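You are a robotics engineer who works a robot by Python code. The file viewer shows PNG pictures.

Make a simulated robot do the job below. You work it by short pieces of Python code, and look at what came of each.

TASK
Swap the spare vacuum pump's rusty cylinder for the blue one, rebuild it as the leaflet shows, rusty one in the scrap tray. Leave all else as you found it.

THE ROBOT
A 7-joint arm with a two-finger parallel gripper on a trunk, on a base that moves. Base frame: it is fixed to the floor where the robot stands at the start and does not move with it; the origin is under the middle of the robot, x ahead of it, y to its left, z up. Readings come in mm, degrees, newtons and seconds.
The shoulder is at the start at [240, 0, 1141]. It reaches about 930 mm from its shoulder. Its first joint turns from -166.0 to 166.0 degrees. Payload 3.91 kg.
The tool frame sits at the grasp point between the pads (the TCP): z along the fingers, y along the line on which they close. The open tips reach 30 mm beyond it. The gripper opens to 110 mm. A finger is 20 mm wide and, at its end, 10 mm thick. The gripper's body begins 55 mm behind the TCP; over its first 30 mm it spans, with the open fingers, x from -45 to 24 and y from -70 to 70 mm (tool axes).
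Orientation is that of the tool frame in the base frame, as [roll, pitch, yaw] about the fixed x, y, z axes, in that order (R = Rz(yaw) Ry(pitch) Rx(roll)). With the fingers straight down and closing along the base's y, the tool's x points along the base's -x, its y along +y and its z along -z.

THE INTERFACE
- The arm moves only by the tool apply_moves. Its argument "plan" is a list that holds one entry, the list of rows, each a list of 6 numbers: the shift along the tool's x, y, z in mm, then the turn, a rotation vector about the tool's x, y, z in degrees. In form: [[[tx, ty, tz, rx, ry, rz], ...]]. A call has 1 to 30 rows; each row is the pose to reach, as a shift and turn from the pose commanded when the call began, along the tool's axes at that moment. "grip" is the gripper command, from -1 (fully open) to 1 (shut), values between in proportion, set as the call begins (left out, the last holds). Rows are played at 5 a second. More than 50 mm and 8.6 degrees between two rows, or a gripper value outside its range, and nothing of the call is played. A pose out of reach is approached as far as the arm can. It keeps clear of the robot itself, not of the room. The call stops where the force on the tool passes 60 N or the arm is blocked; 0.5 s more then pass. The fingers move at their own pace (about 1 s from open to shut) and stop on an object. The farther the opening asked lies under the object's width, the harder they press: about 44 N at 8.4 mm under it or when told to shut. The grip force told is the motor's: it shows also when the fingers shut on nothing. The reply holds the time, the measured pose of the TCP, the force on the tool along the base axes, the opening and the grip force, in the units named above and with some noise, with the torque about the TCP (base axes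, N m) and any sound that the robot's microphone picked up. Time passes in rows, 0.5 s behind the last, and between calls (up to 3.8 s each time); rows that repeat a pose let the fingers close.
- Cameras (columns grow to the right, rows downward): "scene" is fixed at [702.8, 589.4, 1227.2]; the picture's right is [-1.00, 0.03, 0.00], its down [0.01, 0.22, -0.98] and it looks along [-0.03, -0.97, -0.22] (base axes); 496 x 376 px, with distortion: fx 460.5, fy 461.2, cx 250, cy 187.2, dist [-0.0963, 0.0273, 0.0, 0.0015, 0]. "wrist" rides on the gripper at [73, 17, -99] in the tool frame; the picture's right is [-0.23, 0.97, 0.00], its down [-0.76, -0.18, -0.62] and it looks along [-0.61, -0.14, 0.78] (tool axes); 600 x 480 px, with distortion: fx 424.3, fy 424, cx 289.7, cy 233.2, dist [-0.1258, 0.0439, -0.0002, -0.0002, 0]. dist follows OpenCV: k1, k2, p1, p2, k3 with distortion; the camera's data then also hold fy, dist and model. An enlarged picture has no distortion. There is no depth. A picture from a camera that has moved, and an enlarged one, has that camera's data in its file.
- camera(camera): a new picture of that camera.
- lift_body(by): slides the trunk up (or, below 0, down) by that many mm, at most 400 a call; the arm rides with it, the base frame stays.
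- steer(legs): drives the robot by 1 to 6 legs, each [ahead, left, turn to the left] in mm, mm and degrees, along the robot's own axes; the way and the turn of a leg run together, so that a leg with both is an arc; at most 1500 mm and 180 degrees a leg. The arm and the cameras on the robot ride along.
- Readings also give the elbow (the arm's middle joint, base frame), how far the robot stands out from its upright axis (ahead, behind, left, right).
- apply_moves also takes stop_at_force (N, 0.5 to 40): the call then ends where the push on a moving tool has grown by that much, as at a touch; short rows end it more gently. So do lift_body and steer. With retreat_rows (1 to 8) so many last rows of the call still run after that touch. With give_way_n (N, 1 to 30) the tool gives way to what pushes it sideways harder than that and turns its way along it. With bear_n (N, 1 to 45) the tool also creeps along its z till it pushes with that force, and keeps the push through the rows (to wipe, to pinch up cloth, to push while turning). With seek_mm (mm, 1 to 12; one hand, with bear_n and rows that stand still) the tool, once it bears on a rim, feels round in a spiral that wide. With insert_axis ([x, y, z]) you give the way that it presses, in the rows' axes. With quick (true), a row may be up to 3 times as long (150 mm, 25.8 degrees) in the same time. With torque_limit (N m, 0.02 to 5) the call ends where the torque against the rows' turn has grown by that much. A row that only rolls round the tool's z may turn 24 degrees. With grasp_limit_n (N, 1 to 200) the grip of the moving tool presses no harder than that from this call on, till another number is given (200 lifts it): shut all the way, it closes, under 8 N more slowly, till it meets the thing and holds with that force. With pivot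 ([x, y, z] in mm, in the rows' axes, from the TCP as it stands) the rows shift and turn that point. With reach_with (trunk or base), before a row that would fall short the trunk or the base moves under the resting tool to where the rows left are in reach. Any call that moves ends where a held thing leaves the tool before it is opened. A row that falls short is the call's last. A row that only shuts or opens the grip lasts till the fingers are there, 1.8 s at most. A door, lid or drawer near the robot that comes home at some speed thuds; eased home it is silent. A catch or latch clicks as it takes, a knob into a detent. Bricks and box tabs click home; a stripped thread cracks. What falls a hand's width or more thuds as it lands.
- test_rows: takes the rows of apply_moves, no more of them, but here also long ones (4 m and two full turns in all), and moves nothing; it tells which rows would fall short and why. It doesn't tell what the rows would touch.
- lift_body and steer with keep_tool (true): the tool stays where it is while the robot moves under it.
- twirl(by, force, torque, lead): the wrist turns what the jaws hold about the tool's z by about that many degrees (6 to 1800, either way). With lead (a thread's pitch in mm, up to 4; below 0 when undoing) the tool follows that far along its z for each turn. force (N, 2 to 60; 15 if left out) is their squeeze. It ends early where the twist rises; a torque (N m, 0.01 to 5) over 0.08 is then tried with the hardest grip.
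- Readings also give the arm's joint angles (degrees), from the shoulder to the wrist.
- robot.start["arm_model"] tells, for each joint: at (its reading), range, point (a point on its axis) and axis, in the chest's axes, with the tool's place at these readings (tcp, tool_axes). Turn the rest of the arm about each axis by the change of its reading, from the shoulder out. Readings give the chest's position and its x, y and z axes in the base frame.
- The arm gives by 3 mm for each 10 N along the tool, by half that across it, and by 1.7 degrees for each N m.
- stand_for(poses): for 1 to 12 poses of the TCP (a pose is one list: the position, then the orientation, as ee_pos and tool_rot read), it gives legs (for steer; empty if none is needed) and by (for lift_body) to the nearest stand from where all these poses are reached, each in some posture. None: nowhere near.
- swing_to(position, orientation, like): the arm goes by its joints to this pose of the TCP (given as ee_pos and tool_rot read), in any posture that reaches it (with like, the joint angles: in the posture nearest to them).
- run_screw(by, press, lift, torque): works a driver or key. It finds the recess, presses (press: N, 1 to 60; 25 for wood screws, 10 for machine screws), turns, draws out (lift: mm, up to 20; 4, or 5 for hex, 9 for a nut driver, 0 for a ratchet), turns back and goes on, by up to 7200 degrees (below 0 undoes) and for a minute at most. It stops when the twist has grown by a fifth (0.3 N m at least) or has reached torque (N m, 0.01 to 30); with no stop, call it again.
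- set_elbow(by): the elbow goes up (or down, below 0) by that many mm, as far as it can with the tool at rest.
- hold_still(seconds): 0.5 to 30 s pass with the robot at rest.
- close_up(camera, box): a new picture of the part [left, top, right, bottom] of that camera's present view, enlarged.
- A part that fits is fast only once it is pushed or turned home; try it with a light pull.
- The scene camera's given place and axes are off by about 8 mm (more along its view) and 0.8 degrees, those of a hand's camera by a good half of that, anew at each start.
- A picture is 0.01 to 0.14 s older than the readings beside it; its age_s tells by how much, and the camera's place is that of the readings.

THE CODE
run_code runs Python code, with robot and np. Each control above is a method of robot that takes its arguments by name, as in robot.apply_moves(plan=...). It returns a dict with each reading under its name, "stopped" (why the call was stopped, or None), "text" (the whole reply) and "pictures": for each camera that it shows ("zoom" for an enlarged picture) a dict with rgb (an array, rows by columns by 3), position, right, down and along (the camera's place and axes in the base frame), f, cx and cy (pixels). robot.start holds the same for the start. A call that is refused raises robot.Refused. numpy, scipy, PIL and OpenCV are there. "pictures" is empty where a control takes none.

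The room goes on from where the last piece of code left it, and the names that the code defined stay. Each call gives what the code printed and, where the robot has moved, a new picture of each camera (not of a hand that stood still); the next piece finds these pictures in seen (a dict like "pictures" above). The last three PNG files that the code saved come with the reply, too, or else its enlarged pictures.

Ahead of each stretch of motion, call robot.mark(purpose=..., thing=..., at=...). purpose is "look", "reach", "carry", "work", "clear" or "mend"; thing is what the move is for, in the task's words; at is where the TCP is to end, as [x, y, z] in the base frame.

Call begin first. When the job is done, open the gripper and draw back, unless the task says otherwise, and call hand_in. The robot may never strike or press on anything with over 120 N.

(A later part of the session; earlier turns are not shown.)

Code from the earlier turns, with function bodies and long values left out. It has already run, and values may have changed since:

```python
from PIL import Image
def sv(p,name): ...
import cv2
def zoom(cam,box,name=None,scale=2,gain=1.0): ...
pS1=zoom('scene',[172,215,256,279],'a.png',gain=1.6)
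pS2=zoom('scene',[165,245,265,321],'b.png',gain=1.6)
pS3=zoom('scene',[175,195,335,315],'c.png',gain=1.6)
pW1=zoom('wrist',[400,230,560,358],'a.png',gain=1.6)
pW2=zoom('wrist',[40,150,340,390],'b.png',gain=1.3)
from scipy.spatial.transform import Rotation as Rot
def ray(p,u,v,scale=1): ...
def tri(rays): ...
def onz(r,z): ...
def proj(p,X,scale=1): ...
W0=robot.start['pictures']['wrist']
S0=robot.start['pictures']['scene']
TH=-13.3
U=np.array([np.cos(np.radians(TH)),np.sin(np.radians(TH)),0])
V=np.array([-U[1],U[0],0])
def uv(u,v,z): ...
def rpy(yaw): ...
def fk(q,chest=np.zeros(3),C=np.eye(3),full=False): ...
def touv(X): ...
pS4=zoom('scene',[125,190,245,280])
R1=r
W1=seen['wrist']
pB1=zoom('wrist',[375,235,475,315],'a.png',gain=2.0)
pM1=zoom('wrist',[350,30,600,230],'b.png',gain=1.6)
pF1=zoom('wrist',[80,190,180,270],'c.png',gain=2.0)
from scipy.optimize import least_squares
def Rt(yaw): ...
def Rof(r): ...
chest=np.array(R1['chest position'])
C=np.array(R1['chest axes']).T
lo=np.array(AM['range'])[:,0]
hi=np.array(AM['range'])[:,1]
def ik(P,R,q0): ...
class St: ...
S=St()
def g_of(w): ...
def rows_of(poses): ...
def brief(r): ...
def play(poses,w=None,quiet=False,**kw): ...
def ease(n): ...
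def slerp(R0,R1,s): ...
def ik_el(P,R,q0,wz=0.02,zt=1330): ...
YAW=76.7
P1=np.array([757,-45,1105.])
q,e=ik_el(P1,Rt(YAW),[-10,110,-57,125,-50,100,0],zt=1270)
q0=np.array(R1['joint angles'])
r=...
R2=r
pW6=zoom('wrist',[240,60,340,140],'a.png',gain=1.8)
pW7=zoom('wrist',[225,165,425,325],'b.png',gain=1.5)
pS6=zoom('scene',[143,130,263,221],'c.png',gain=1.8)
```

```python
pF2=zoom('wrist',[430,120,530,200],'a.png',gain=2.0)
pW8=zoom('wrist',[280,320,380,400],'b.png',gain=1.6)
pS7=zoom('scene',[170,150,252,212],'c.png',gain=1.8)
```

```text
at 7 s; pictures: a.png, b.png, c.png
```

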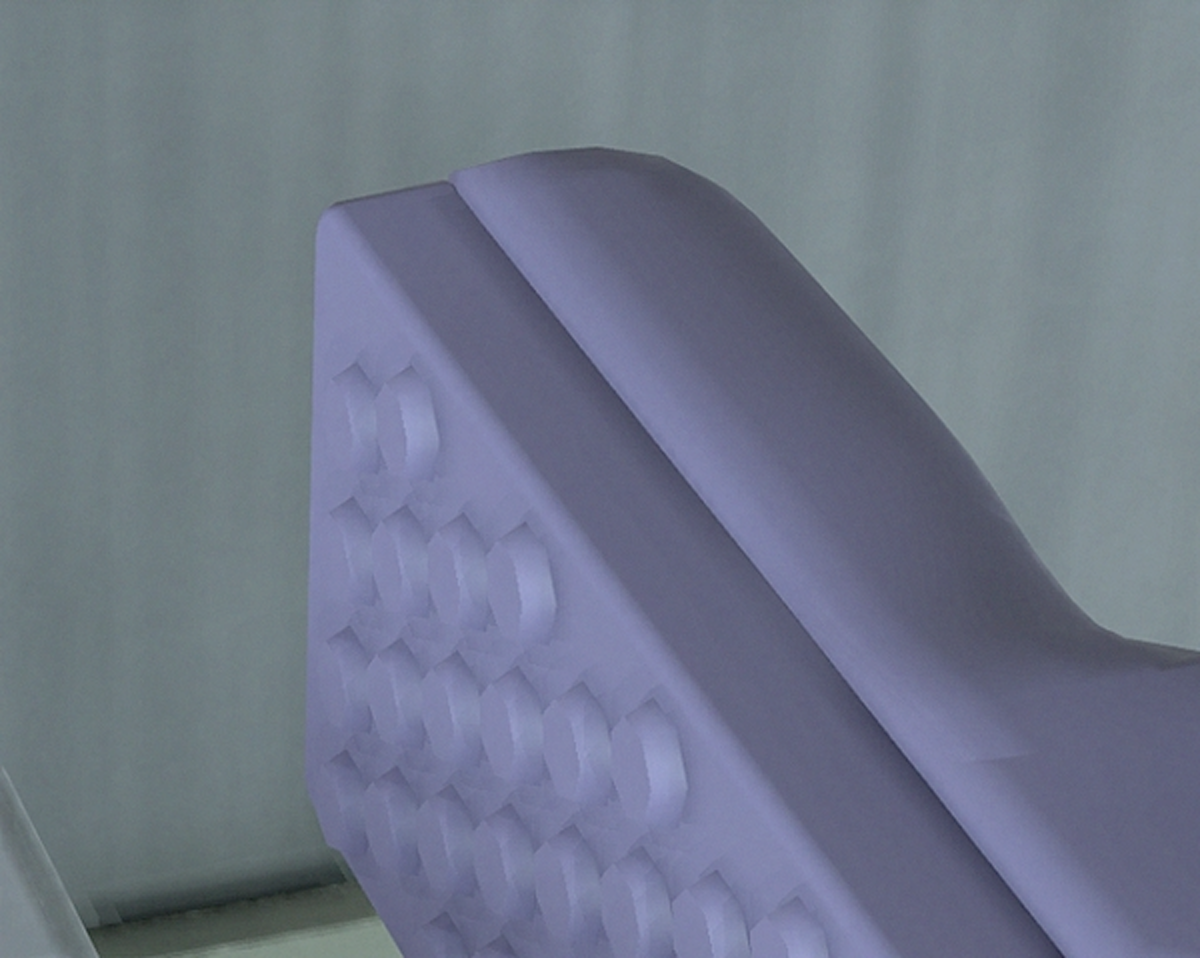

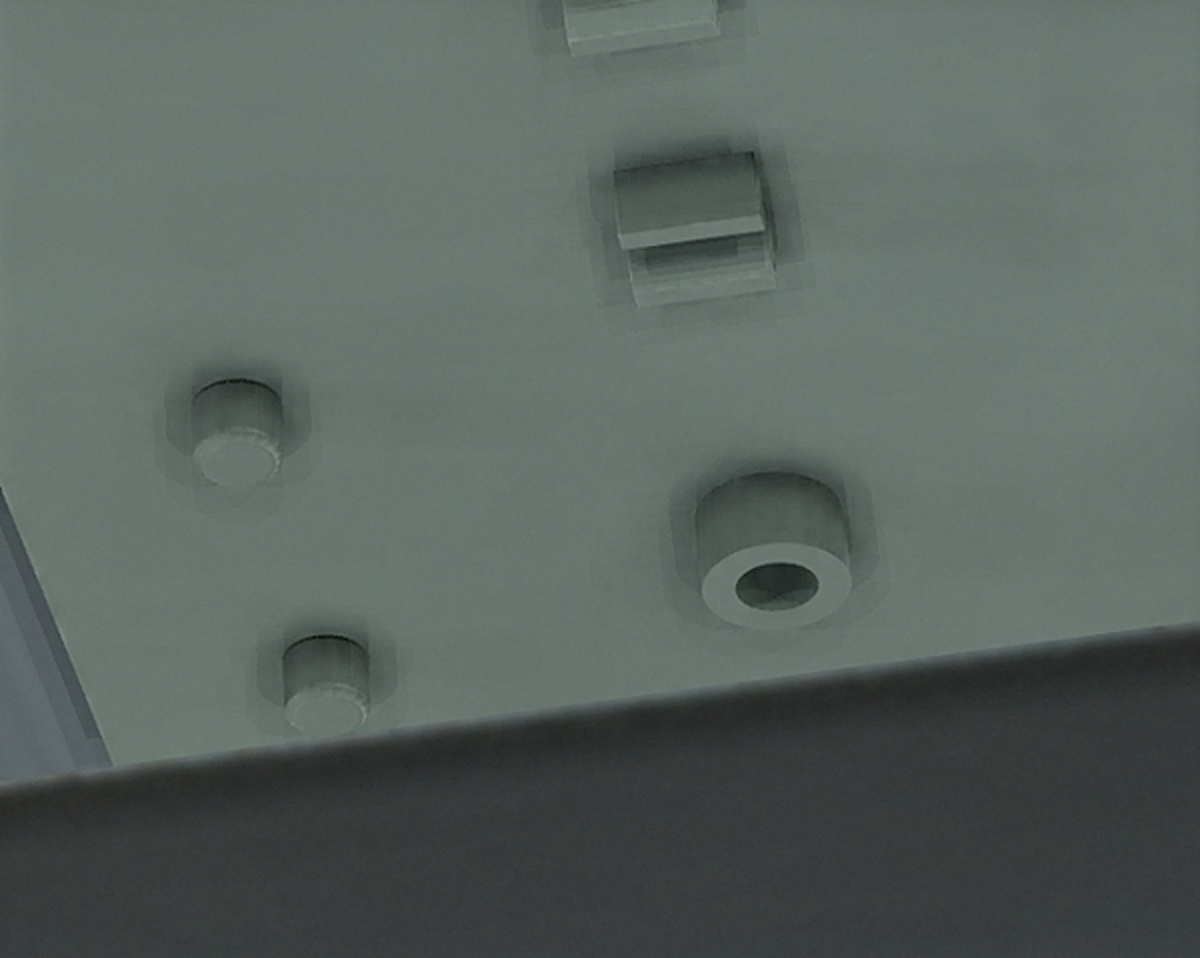

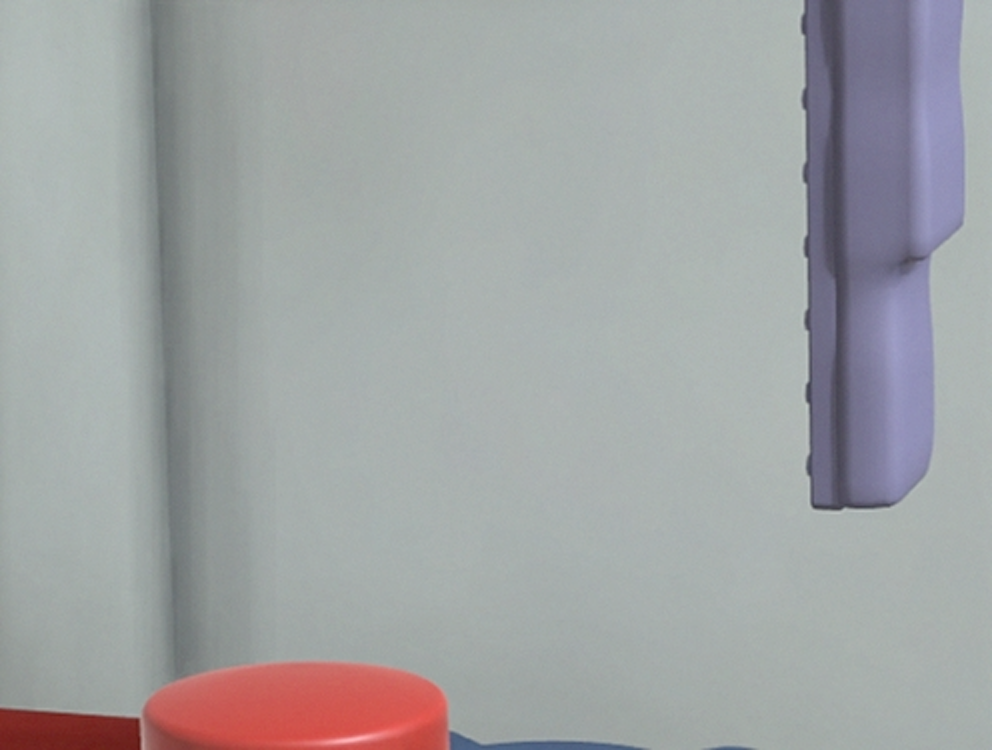

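```python
def norm_xy(p,u,v,scale=2):
    u=(u+0.5)/scale-0.5; v=(v+0.5)/scale-0.5
    f=p['f']; fy=p.get('fy',f)
    if p.get('dist') is not None:
        K=np.array([[f,0,p['cx']],[0,fy,p['cy']],[0,0,1.]])
        return cv2.undistortPoints(np.array([[[u,v]]],float),K,np.array(p['dist'],float))[0,0]
    return np.array([(u-p['cx'])/f,(v-p['cy'])/fy])
def orth(M):
    u,_,vt=np.linalg.svd(M);return u@vt
WC_R0=orth(np.array([[-0.228,0.9737,0],[-0.7612,-0.178,-0.6236],[-0.607,-0.1425,0.7818]]).T); WC_P0=np.array([73,17,-98.7])
SC_R0=orth(np.array([S0['right'],S0['down'],S0['along']]).T); SC_P0=np.array(S0['position'])
def pose_est(r,pic=None):
    R=Rof(r);Ps=[np.array(r['ee_pos'])];Rs=[R]
    if pic is not None:
        Rc=orth(np.array([pic['right'],pic['down'],pic['along']]).T)@WC_R0.T
        Ps.append(np.array(pic['position'])-R@WC_P0);Rs.append(Rc)
    return np.mean(Ps,0),orth(np.mean(Rs,0))
views={'0':pose_est(robot.start,W0),'1':pose_est(R1,W1),'2':pose_est(R2,pW6)}
obs=[]
def ob(view,p,name,u,v,sig=1.5,scale=2):
    obs.append((view,name,norm_xy(p,u,v,scale),sig/scale/p['f']))
ob('s',pS1,'A',802,117);ob('s',pS1,'B',351,299);ob('s',pS1,'C',273,86);ob('s',pS1,'knob',462,184,3)
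ob('s',pS3,'yellow',538,236,2);ob('s',pS3,'green',326,114,2)
for n,a in zip(['p3','p2','p1'],[(777,262),(762,309),(745,360)]): ob('s',pS3,n,*a,2)
ob('s',pS4,'bB',700,250);ob('s',pS4,'bA',872,188)
ob('0',pW1,'A',632,681);ob('0',pW1,'knob',793,835,5);ob('0',pW1,'yellow',167,403,3);ob('0',pW1,'green',134,838,3)
for n,a in zip(['p3','p2','p1'],[(108,139),(293,140),(476,141)]): ob('0',pW2,n,*a,2)
for n,a in zip(['p3','p2','p1'],[(139,438),(360,304),(604,158)]): ob('1',pM1,n,*a,2)
ob('1',pM1,'ring',538,473);ob('1',pB1,'bB',1009,446);ob('1',pB1,'bA',239,545)
ob('2',pW6,'B',568,538,3);ob('2',pW7,'A',200,497);ob('2',pW7,'C',942,363);ob('2',pW7,'knob',491,130,4);ob('2',pW7,'yellow',170,732,2);ob('2',pW7,'green',665,847,2)
ob('2',pW8,'p1',237,459,3);ob('2',pW8,'p2',327,711,3);ob('2',pW8,'ring',777,586,2)
# finger corners: (camera, view, sx, sy, opening, xy, sigma)
fobs=[]
def fo(cam,view,sx,sy,w,p,u,v,sig): fobs.append((cam,view,sx,sy,w,norm_xy(p,u,v),sig/2/p['f']))
fo('w',None,1,-1,109.9,pF1,526,170,6);fo('w',None,-1,-1,109.9,pF1,811,652,6)
fo('w',None,1,1,109.9,pF2,318,209,6);fo('w',None,-1,1,109.9,pF2,305,787,8)
fo('s','2',1,-1,109.9,pS7,812,510,2);fo('s','2',1,1,109.9,pS6,147,485,2);fo('s','2',-1,1,109.9,pS6,190,462,2)
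PTS={}
def BA(verbose=True,samez=(('A','B','C'),('p1','p2','p3'),('bA','bB'))):
    global WC_P,WC_R,SC_P,SC_R,VP,FG
    names=sorted({o[1] for o in obs});vs=sorted(views)
    def cam0(v):
        if v=='s': return SC_P0,SC_R0
        P,R=views[v][:2];return P+R@WC_P0,R@WC_R0
    X0=[]
    for n in names:
        rs=[]
        for v,nn,xy,s in obs:
            if nn==n:
                P,R=cam0(v);d=R@np.r_[xy,1];rs.append((P,d/np.linalg.norm(d)))
        X0.append(tri(rs)[0])
    x0=np.r_[np.zeros(15+6*len(vs)),np.ravel(X0)]
    rv=lambda a:Rot.from_rotvec(np.radians(a)).as_matrix()
    def un(x):
        wp=WC_P0+x[:3];wr=WC_R0@rv(x[3:6]);sp=SC_P0+x[6:9];sr=SC_R0@rv(x[9:12]);fg=np.array([10,0,30])+x[12:15]
        vp={v:(views[v][0]+x[15+6*i:18+6*i],views[v][1]@rv(x[18+6*i:21+6*i])) for i,v in enumerate(vs)}
        X=dict(zip(names,x[15+6*len(vs):].reshape(-1,3)));return wp,wr,sp,sr,fg,vp,X
    def f(x,det=False):
        wp,wr,sp,sr,fg,vp,X=un(x)
        res=[x[:3]/4,x[3:6]/0.5,x[6:9]/8,x[9:12]/0.8,(x[12:15]-[0,0.3,0])/[0.5,0.5,0.3]]
        for i in range(len(vs)): res+= [x[15+6*i:18+6*i]/0.6,x[18+6*i:21+6*i]/0.07]
        dd=[]
        for v,n,xy,s in obs:
            P,R=(sp,sr) if v=='s' else (vp[v][0]+vp[v][1]@wp,vp[v][1]@wr)
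            c=R.T@(X[n]-P);e=(c[:2]/c[2]-xy)/s;res.append(e);dd.append((v,n,e))
        for cam,v,sx,sy,w,xy,s in fobs:
            t=np.array([sx*fg[0],sy*(w/2+fg[1]),fg[2]])
            c=wr.T@(t-wp) if cam=='w' else sr.T@(vp[v][0]+vp[v][1]@t-sp)
            e=(c[:2]/c[2]-xy)/s;res.append(e);dd.append((cam,(v,sx,sy,w),e))
        for g in samez:
            for a in g[1:]: res.append([(X[a][2]-X[g[0]][2])/0.15])
        return dd if det else np.concatenate(res)
    s=least_squares(f,x0,loss='soft_l1',f_scale=2)
    WC_P,WC_R,SC_P,SC_R,FG,VP,X=un(s.x);PTS.update(X)
    sd=np.sqrt(np.diag(np.linalg.inv(s.jac.T@s.jac)))
    if verbose:
        print('cost',2*s.cost,len(s.fun)-len(s.x));print('wrist',s.x[:6],sd[:6]);print('scene',s.x[6:12],sd[6:12]);print('finger',FG,sd[12:15])
        for i,v in enumerate(vs): print('view',v,s.x[15+6*i:21+6*i])
        for n in names: print(n,X[n],touv(X[n]))
        print([(a,b,e) for a,b,e in f(s.x,True) if np.abs(e).max()>1.8])
BA()
```

```text
cost 19.366205668096306 49
wrist [ 2.47  0.53 10.04  0.14  0.31  0.13] [0.4  0.34 0.6  0.11 0.1  0.07]
scene [ 0.89 -1.54 -6.91 -0.06 -0.03  0.24] [1.41 2.54 1.49 0.1  0.1  0.13]
finger [ 9.61  0.83 29.96] [0.12 0.23 0.3 ]
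view 0 [-0.05  0.12 -0.01 -0.01  0.   -0.  ]
view 1 [ 0.19 -0.11  0.14 -0.02 -0.02  0.01]
view 2 [-0.14 -0.   -0.1   0.01  0.02  0.01]
A [ 701.21 -116.31  998.49] [709.16  48.13 998.49]
B [757.4  -43.62 998.52] [747.12 131.79 998.52]
C [ 775.02 -133.78  998.49] [785.01  48.1  998.49]
bA [ 728.03 -730.87  843.92] [ 876.64 -543.78  843.92]
bB [ 785.06 -658.5   843.85] [ 915.49 -460.24  843.85]
green [ 723.29 -187.83  997.82] [747.1  -16.4  997.82]
knob [746.32 -89.79 998.06] [746.96  84.31 998.06]
p1 [ 564.62 -469.01  814.53] [ 657.37 -326.54  814.53]
p2 [ 550.3  -527.39  814.52] [ 656.87 -386.64  814.52]
p3 [ 535.98 -585.83  814.53] [ 656.38 -446.82  814.53]
ring [ 618.47 -523.06  817.72] [ 722.22 -366.75  817.72]
yellow [ 663.3  -173.05  965.92] [685.32 -15.81 965.92]
[]
at 7 s; pictures: none, as the robot has not moved
```

```python
def cal(p,pose=None):
    q=dict(p)
    if pose is None: P,R=SC_P,SC_R
    else: P,R=pose[0]+pose[1]@WC_P,pose[1]@WC_R
    q['position']=P;q['right'],q['down'],q['along']=R.T;return q
def circ(c,r,z,n=72,a0=0):
    a=np.radians(a0)+np.arange(n+1)*2*np.pi/n
    return np.stack([c[0]+r*np.cos(a),c[1]+r*np.sin(a),np.full(n+1,z)],1)
def overlay(p,curves,name,gain=1.6,scale=2):
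    im=255*(p['rgb'].astype(float)/255*gain).clip(0,1)**0.8
    im=np.ascontiguousarray(cv2.resize(im.astype(np.uint8),None,fx=scale,fy=scale,interpolation=cv2.INTER_CUBIC))
    cols=[(255,0,0),(0,255,0),(0,255,255),(255,0,255),(255,255,0),(255,255,255)]
    for i,c in enumerate(curves):
        q=proj(p,c,scale)
        if len(q)==1: cv2.drawMarker(im,tuple(int(round(a)) for a in q[0]),cols[i%6],cv2.MARKER_CROSS,14,1)
        else: cv2.polylines(im,[np.round(q*16).astype(np.int32)],False,cols[i%6],1,cv2.LINE_AA,4)
    Image.fromarray(im).save(name)
def zfront(p,u,v,c,r):
    o,d=ray(p,u,v,2);oc=(o-c)[:2];dd=d[:2]
    A=dd@dd;B=2*oc@dd;Cc=oc@oc-r*r;t=(-B-np.sqrt(B*B-4*A*Cc))/(2*A);return (o+t*d)[2]
c1=cal(pS1);c2=cal(pS2);w6=cal(pW6,VP['2']);w7=cal(pW7,VP['2'])
B=PTS['B'];A=PTS['A'];Cn=PTS['C'];CEN=uv(747.1,81.35,0)
for q in [(238,443),(900,463),(242,614),(890,633),(474,843),(642,849)]:
    x=onz(ray(w6,*q,2),998.2)-B;print('nut corner r',np.linalg.norm(x[:2]),'ang',np.degrees(np.arctan2(x@V,x@U)))
for q in [(487,538),(649,538)]: print('hole r',np.linalg.norm((onz(ray(w6,*q,2),998.5)-B)[:2]))
for q in [(163,396),(233,392),(69,464),(331,473),(71,522),(330,531)]:
    x=onz(ray(w7,*q,2),998.2)-A;print('A corner',np.linalg.norm(x[:2]),np.degrees(np.arctan2(x@V,x@U)))
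for q in [(928,249),(1000,254),(1085,338),(802,376),(953,468),(882,464)]:
    x=onz(ray(w7,*q,2),998.2)-Cn;print('C corner',np.linalg.norm(x[:2]),np.degrees(np.arctan2(x@V,x@U)))
dB=np.linalg.norm(B-SC_P);mmpp=((B-SC_P)@SC_R[:,2])/c1['f']/2;print('mm/px',mmpp)
print('washer dia',(437-274)*mmpp,'collar',(420-290)*mmpp)
for n,v,r_ in [('nut top',337,14),('head bottom',421,14),('collar bottom',446,8),('washer top',452,10),('washer bottom',479,10),('cover top',484,11.5),('cover bottom',562,11.5),('gasket bottom',592,11.5)]:
    print(n,zfront(c1,350,v,B,r_))
for n,v,r_ in [('cover bottom',179,11.5),('gasket bottom',202,11.5),('cyl bottom',429,11.5),('flange',452,11.5)]:
    print(n,zfront(c2,375,v,B,r_))
mm=((CEN+[0,0,970]-SC_P)@SC_R[:,2])/c1['f']/2;print('body dia',(780-165)*mm,'knob',(553-371)*mm)
```

```text
nut corner r 13.930014244148245 ang 150.8018084301875
nut corner r 13.871432932074672 ang -0.5806019505534852
nut corner r 13.947483750415152 ang -179.27714897840048
nut corner r 14.044403908542305 ang -30.44332930472655
nut corner r 14.10484322366591 ang -119.84739873456823
nut corner r 14.143596312779401 ang -90.29944455620965
hole r 3.3200647127999474
hole r 3.332511953694658
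A corner 13.354415068864782 90.08911853795684
A corner 14.048702297764391 60.647777549747026
A corner 13.75360100899477 148.89603442325702
A corner 13.849084069322753 -0.6776366489981364
A corner 13.945174557686718 -178.36549527228036
A corner 14.177488022430406 -33.18902307014623
C corner 13.776983838570041 90.16425763615266
C corner 13.362214669762809 60.42486929233352
C corner 13.93114435440404 -1.5269656092530195
C corner 13.70283565878047 174.5503760282103
C corner 14.047922338859482 -90.53910646359506
C corner 13.83131859642263 -121.02188454258561
mm/px 0.12377928324239217
washer dia 20.17602316850992 collar 16.091306821510983
nut top 998.6224163873162
head bottom 987.8495439163871
collar bottom 982.3423038139554
washer top 982.3251890651826
washer bottom 978.8123461714715
cover top 978.7445907201073
cover bottom 968.568870726428
gasket bottom 964.6358270586451
cover bottom 968.2673206625844
gasket bottom 964.6507243322022
cyl bottom 928.464425477825
flange 924.7470252281623
body dia 82.37568075077236 knob 24.37784373437491
at 7 s; pictures: none, as the robot has not moved
```

```python
print(VP['2'][0],Rot.from_matrix(VP['2'][1]).as_euler('xyz',degrees=True))
def path(pts,R1=None,vmax=40,n=None,rs=(0,1),rad=25):
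    """smooth path from the commanded pose through pts (rounded corners)"""
    Ps=[S.P.copy()]+[np.array(p,float) for p in pts];dense=[Ps[0]]
    for i in range(1,len(Ps)-1):
        a,b,c=Ps[i-1],Ps[i],Ps[i+1];la=np.linalg.norm(b-a);lc=np.linalg.norm(c-b)
        rr=rad[i-1] if isinstance(rad,(list,tuple)) else rad
        k=min(rr,la*(0.5 if i>1 else 0.95),lc*(0.5 if i<len(Ps)-2 else 0.95))
        p0=b+(a-b)/la*k;p2=b+(c-b)/lc*k
        for t in np.linspace(0,1,12): dense.append((1-t)**2*p0+2*t*(1-t)*b+t*t*p2)
    dense.append(Ps[-1]);dense=np.array(dense)
    L=np.r_[0,np.cumsum(np.linalg.norm(np.diff(dense,axis=0),axis=1))]
    R1=S.R if R1 is None else R1
    ang=np.degrees(Rot.from_matrix(S.R.T@R1).magnitude())
    if n is None: n=int(max(2,np.ceil(L[-1]/vmax+2.5),np.ceil(ang/(rs[1]-rs[0])/8+2.5) if ang>1 else 0))
    out=[]
    for s in ease(n):
        P=np.array([np.interp(s*L[-1],L,dense[:,k]) for k in range(3)])
        out.append((P,slerp(S.R,R1,float(np.clip((s-rs[0])/(rs[1]-rs[0]),0,1)))))
    return out
tgt=np.array([B[0],B[1],1016.0])
robot.mark(purpose='reach',thing='first thumb nut',at=[float(x) for x in tgt])
r=play(path([tgt],Rt(YAW-15),vmax=22,rs=(0,0.8)),w=38)
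def look(boxw=(215,150,375,278),boxs=None,r=None):
    r=r or S.last
    pw=robot.close_up(camera='wrist',box=list(boxw))['pictures']['zoom']
    pose=pose_est(r,pw)
    ps=robot.close_up(camera='scene',box=list(boxs))['pictures']['zoom'] if boxs else None
    return pw,ps,pose
def tips(pose,w):
    out=[]
    for sy in (-1,1):
        out.append(np.array([pose[0]+pose[1]@np.array([sx*FG[0],sy*(w/2+FG[1]),z]) for sx,z in [(1,10),(1,30),(-1,30),(-1,10)]]))
    return out
pw,ps,pose=look(boxs=(165,205,247,267));print(pose[0])
overlay(cal(pw,pose),[circ(B,14,998.3),circ(B,3.3,998.5)]+tips(pose,r['opening']),'a.png')
overlay(cal(ps),[circ(B,14,998.3),circ(B,3.3,998.5)]+tips(pose,r['opening']),'b.png')
```

```text
[ 757.01  -45.03 1104.74] [-179.95   -0.09   76.72]
time: 9.1 | ee_pos: [756.0, -42.4, 1015.5] | tool_rot: [-179.9, 0.2, 61.5] | wrist_force: [0.5, -0.5, 0.1] | wrist_torque: [-0.02, 0.01, 0.01] | opening: 38.2 | finger_force: 0.1 | joint angles: [-7.0, 106.4, -87.5, 117.7, -74.2, 84.6, 27.5] | elbow: [719.1, -400.2, 1244.0] | trunk [-656.0, 27.0]
   >> None ["joints allow a turn about the tool's z of: [150.0, -200.0]"]
   meas-cmd [-1.4   1.22 -0.5 ]
[ 756.91  -41.78 1014.54]
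at 9 s; pictures: scene, wrist, a.png, b.png
```

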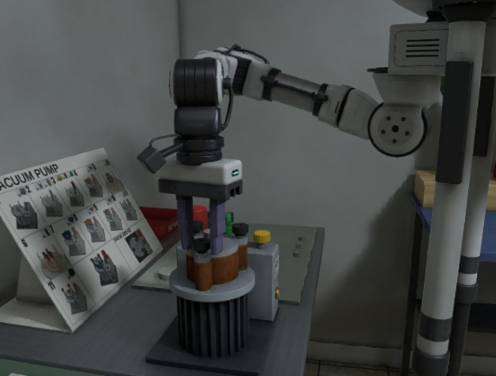

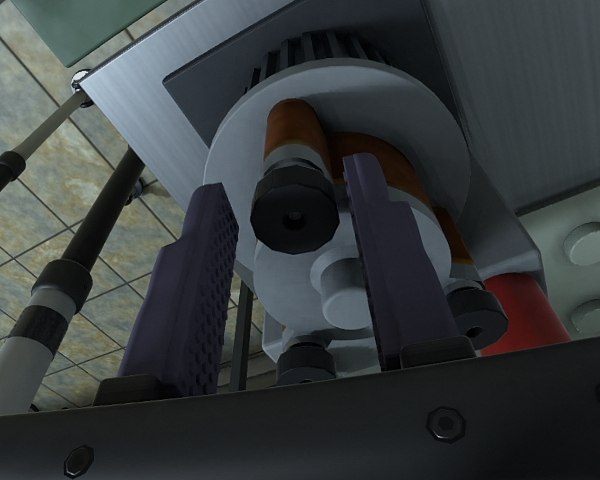

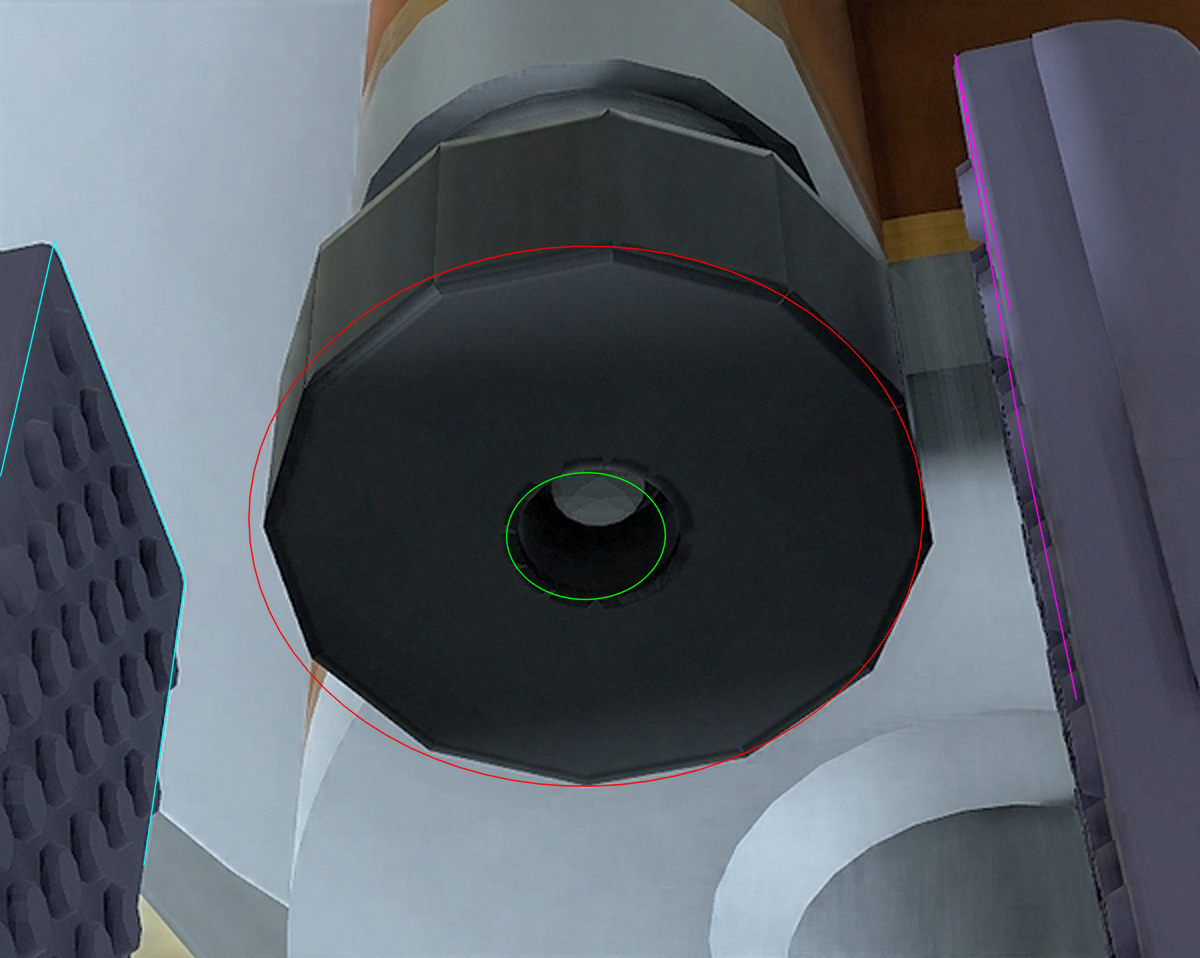

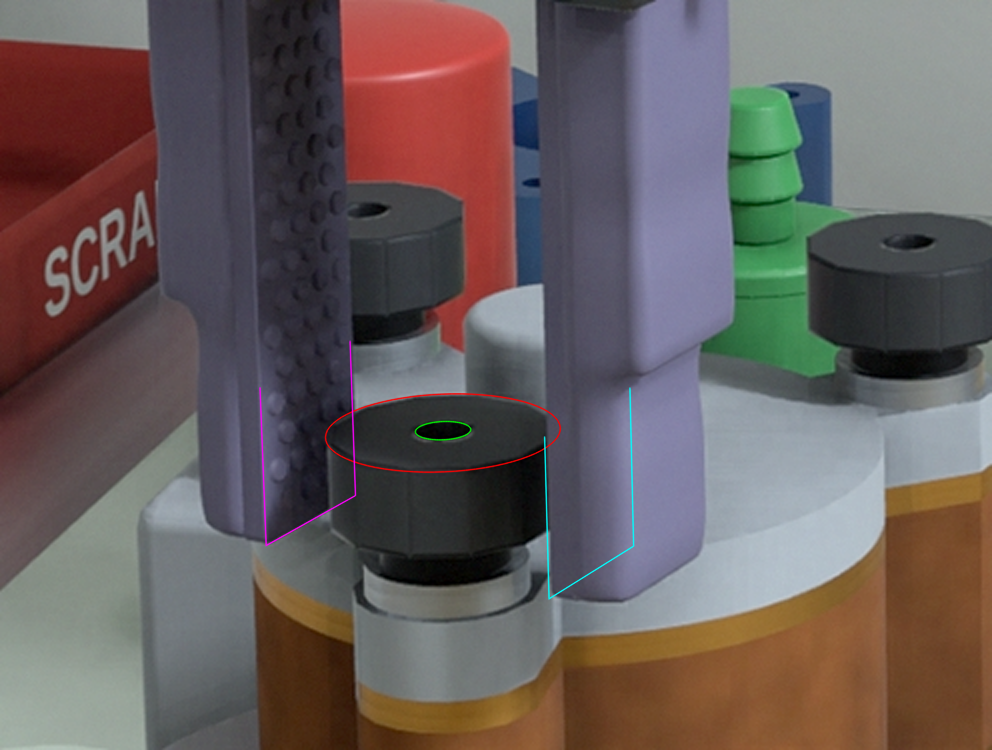

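```python
def locate(wobs,sobs,pose,w,sigP=2.0):
    """tool pose from known points seen by wrist cam (p,u,v,X) and finger corners in scene (p,u,v,sx,sy)"""
    def f(x):
        P=pose[0]+x[:3];R=pose[1]@Rot.from_rotvec(np.radians(x[3:])).as_matrix()
        res=[x[:3]/sigP,x[3:]/0.1]
        for p,u,v,X in wobs: res.append((proj(cal(p,(P,R)),X,2)[0]-[u,v])/3)
        for p,u,v,sx,sy in sobs: res.append((proj(cal(p),P+R@np.array([sx*FG[0],sy*(w/2+FG[1]),FG[2]]),2)[0]-[u,v])/2)
        return np.concatenate(res)
    s=least_squares(f,np.zeros(6));print('resid',s.fun[6:])
    return pose[0]+s.x[:3],pose[1]@Rot.from_rotvec(np.radians(s.x[3:])).as_matrix()
def ngon(c,r,z,a0): return circ(c,r,z,12,a0+TH)
cs=ngon(B,14,998.2,0)[:12]
wob=[]
for q in [(264,526),(932,543),(587,785),(428,749),(746,757),(312,658),(874,669)]:
    pr=proj(cal(pw,pose),cs,2);i=np.argmin(np.linalg.norm(pr-q,axis=1));wob.append((pw,*q,cs[i]))
pz=locate(wob,[(ps,268,542,1,1),(ps,552,598,1,-1)],pose,38.2)
print(pz[0],pz[0]-S.P,Rot.from_matrix(pz[1]).as_euler('xyz',degrees=True),'nut in tool',pz[1].T@(B-pz[0]))
print(fk(r['joint angles'],np.array(r['chest position']),np.array(r['chest axes']).T)[0],r['chest position'],r['robot x, y, heading'])
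```

```text
resid [-0.27  0.19  0.29 -0.77  0.01 -0.06  0.67  0.3   0.22 -0.3  -0.17 -0.13
 -0.38 -0.02 -0.45  1.2  -0.81 -0.21]
[ 756.66  -41.2  1014.8 ] [-0.73  2.41 -1.2 ] [-179.93    0.12   61.51] nut in tool [-1.73  1.82 16.29]
[ 756.99  -42.26 1014.88] [315.4, -211.0, 1141.0] [202.6, -126.7, -35.6]
at 9 s; pictures: none, as the robot has not moved
```

```python
d=np.array([B[0],B[1],1015.5])-pz[0]
r=play([(S.P+d,S.R)],w=34)
pw,ps,pose=look(boxs=(165,205,247,267));print(pose[0])
overlay(cal(pw,pose),[circ(B,14,998.3),circ(B,3.3,998.5)]+tips(pose,r['opening']),'a.png')
overlay(cal(ps),[circ(B,14,998.3),circ(B,3.3,998.5)]+tips(pose,r['opening']),'b.png')
```

```text
time: 9.7 | ee_pos: [758.5, -44.6, 1017.0] | tool_rot: [-179.9, 0.2, 61.5] | wrist_force: [-0.2, 0.3, 0.1] | wrist_torque: [0.02, -0.01, -0.01] | opening: 34.2 | finger_force: 0.0 | joint angles: [-6.5, 106.5, -87.2, 117.8, -74.0, 84.8, 27.2] | elbow: [716.4, -399.7, 1242.2] | trunk [-656.0, 27.0]
   >> None ["joints allow a turn about the tool's z of: [150.0, -200.0]"]
   meas-cmd [0.37 1.43 0.3 ]
[ 757.96  -44.58 1016.89]
at 10 s; pictures: scene, wrist, a.png, b.png
```

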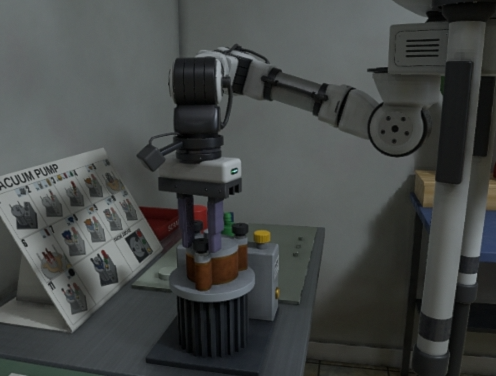

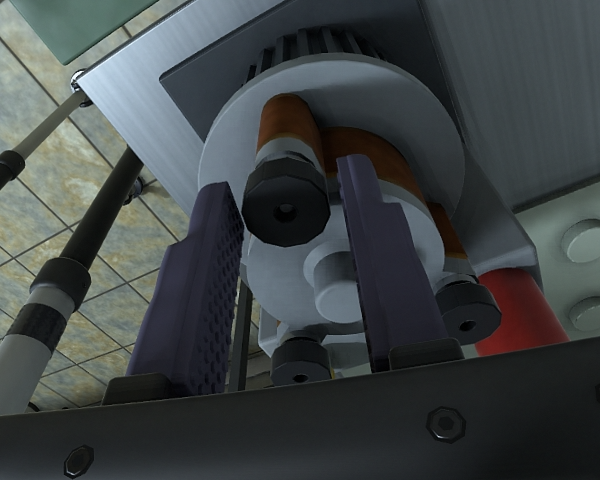

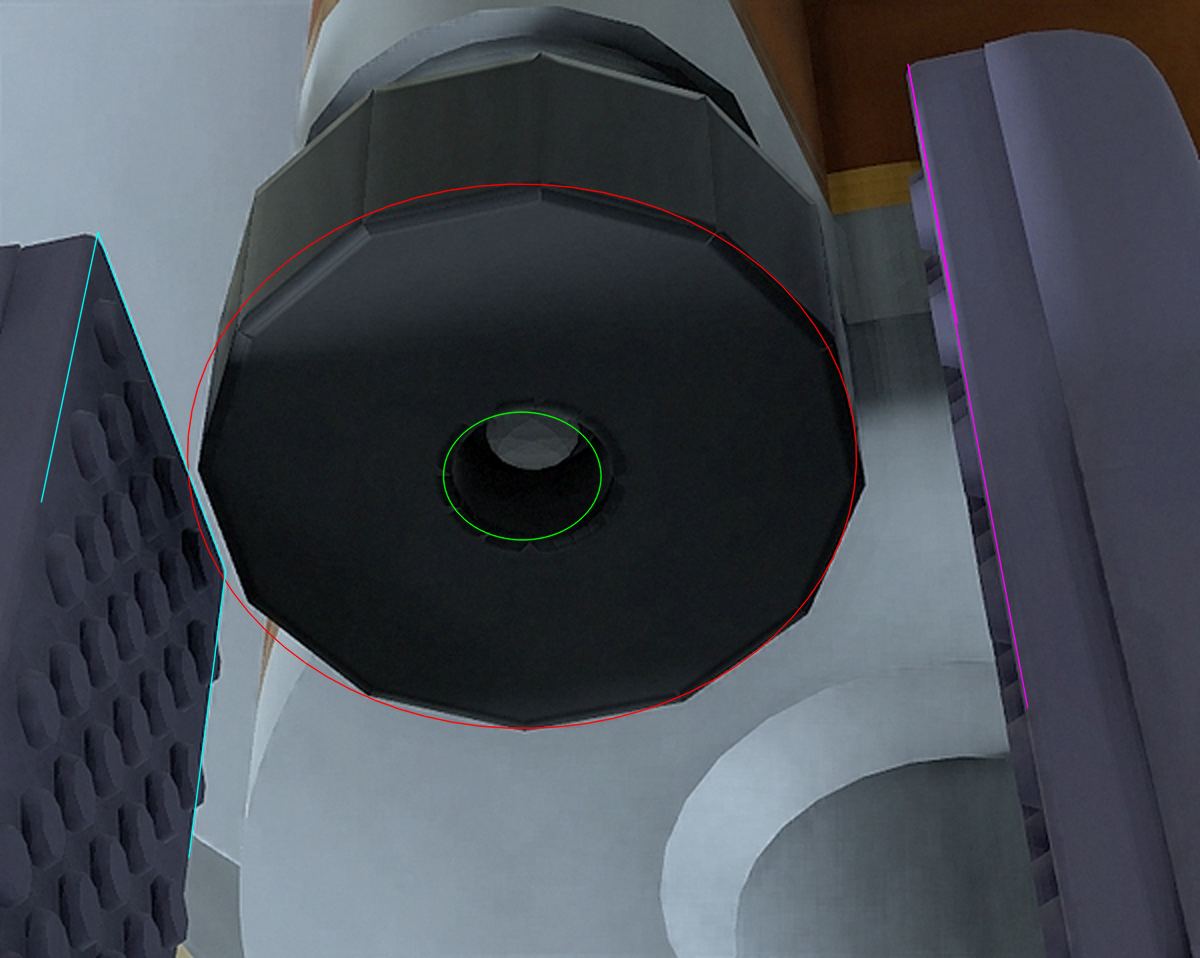

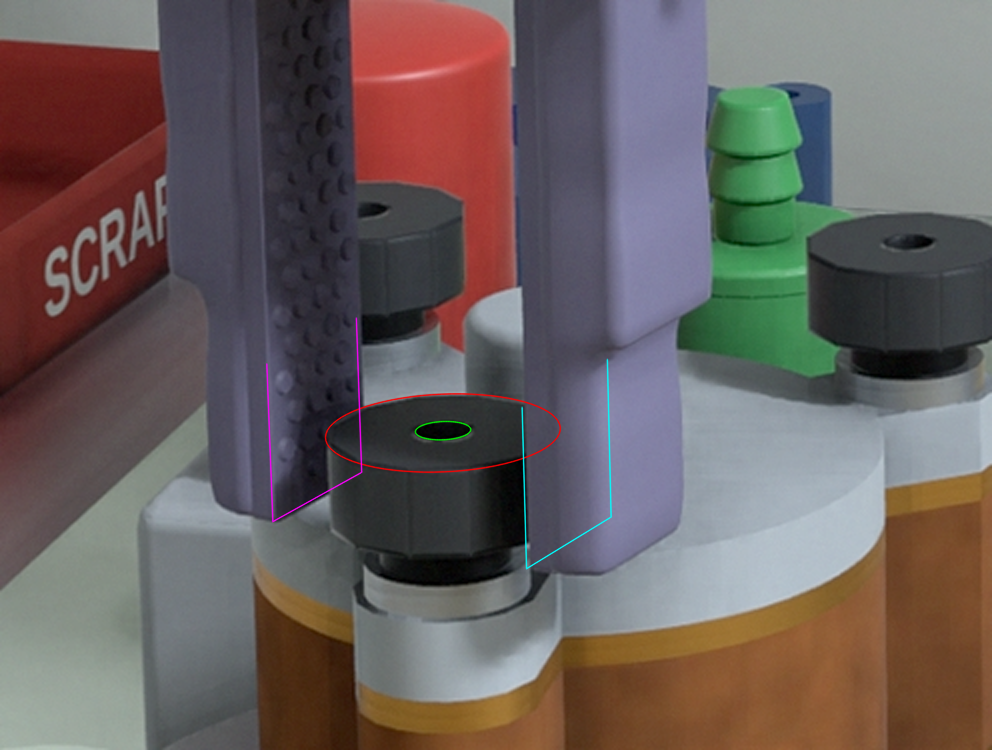

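```python
robot.mark(purpose='work',thing='first thumb nut: unscrew',at=[757.4,-43.6,1018.0])
r=robot.twirl(by=-360,force=20,torque=1.0,lead=-1.0);S.last=r
brief(r)
pw,ps,pose=look(boxs=(165,205,247,267));print(pose[0])
overlay(cal(pw,pose),[circ(B,14,998.3),circ(B,3.3,998.5)]+tips(pose,r['opening']),'a.png')
overlay(cal(ps),[circ(B,14,998.3),circ(B,3.3,998.5)]+tips(pose,r['opening']),'b.png')
```

```text
time: 32.7 | ee_pos: [758.3, -44.2, 1017.7] | tool_rot: [-179.7, 0.3, -118.4] | wrist_force: [0.1, -0.2, 0.0] | wrist_torque: [0.01, -0.04, -0.01] | opening: 41.1 | finger_force: 0.0 | joint angles: [-7.6, 95.2, -80.5, 118.1, -81.1, 95.7, -150.2] | elbow: [728.6, -403.3, 1179.4] | trunk [-656.0, 26.0]
   >> None ['mean force: [0.01, 0.08, 0.0]', 'fingers rolled: -360.0', 'strokes: 3']
[ 758.24  -43.98 1017.49]
at 33 s; pictures: scene, wrist, a.png, b.png
```

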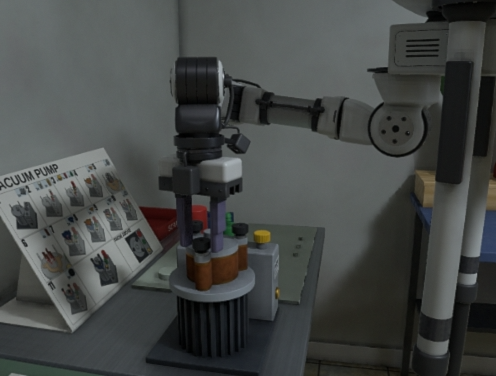

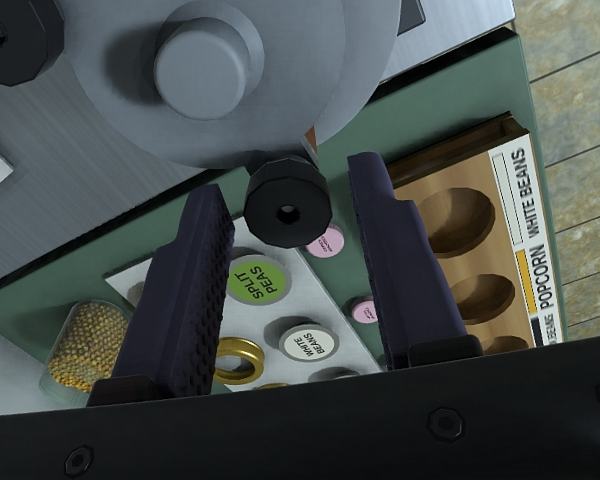

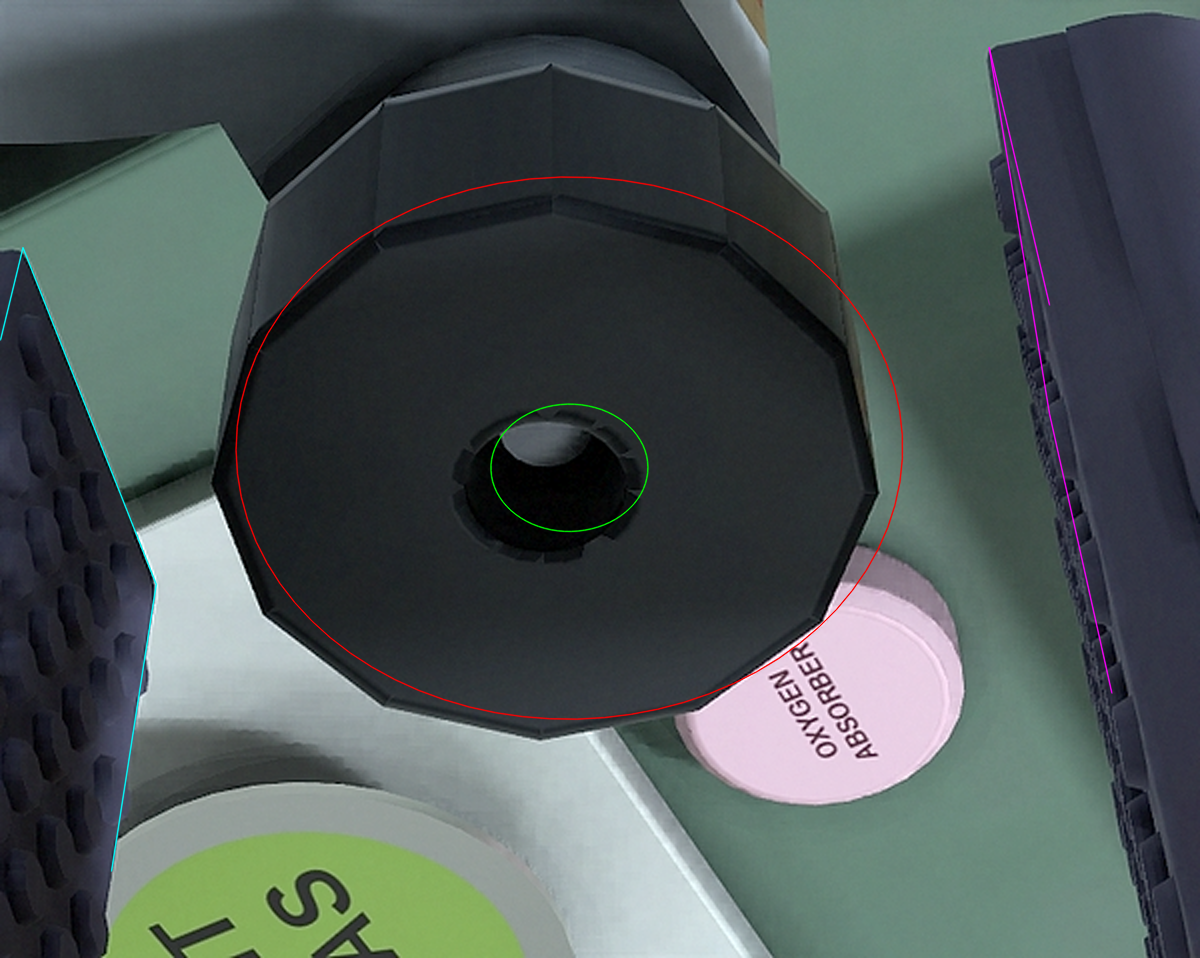

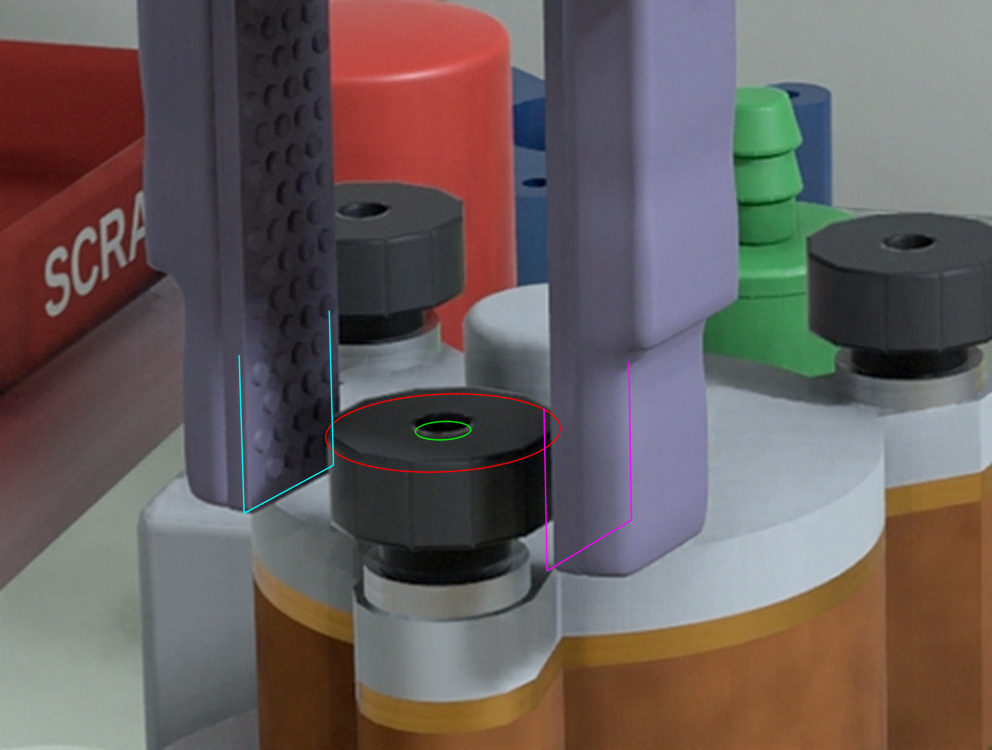

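```python
r=robot.twirl(by=-1800,force=20,torque=1.0,lead=-1.0);S.last=r
brief(r)
pw,ps,pose=look(boxs=(165,205,247,267));print(pose[0])
overlay(cal(pw,pose),[circ(B,14,998.3),circ(B,3.3,998.5)]+tips(pose,r['opening']),'a.png')
overlay(cal(ps),[circ(B,14,998.3),circ(B,3.3,998.5)]+tips(pose,r['opening']),'b.png')
```

```text
time: 103.1 | ee_pos: [758.0, -45.5, 1018.7] | tool_rot: [179.1, 0.2, -119.4] | wrist_force: [0.4, 0.1, -0.4] | wrist_torque: [0.01, -0.04, 0.01] | opening: 40.6 | finger_force: 0.1 | joint angles: [-7.1, 97.0, -81.3, 117.6, -79.0, 93.9, -150.2] | elbow: [730.3, -404.4, 1191.5] | trunk [-656.0, 26.0]
   >> None ['mean force: [-0.2, -0.15, 0.1]', 'fingers rolled: -900.0', 'strokes: 6']
[ 757.98  -44.89 1018.95]
at 103 s; pictures: scene, wrist, a.png, b.png
```

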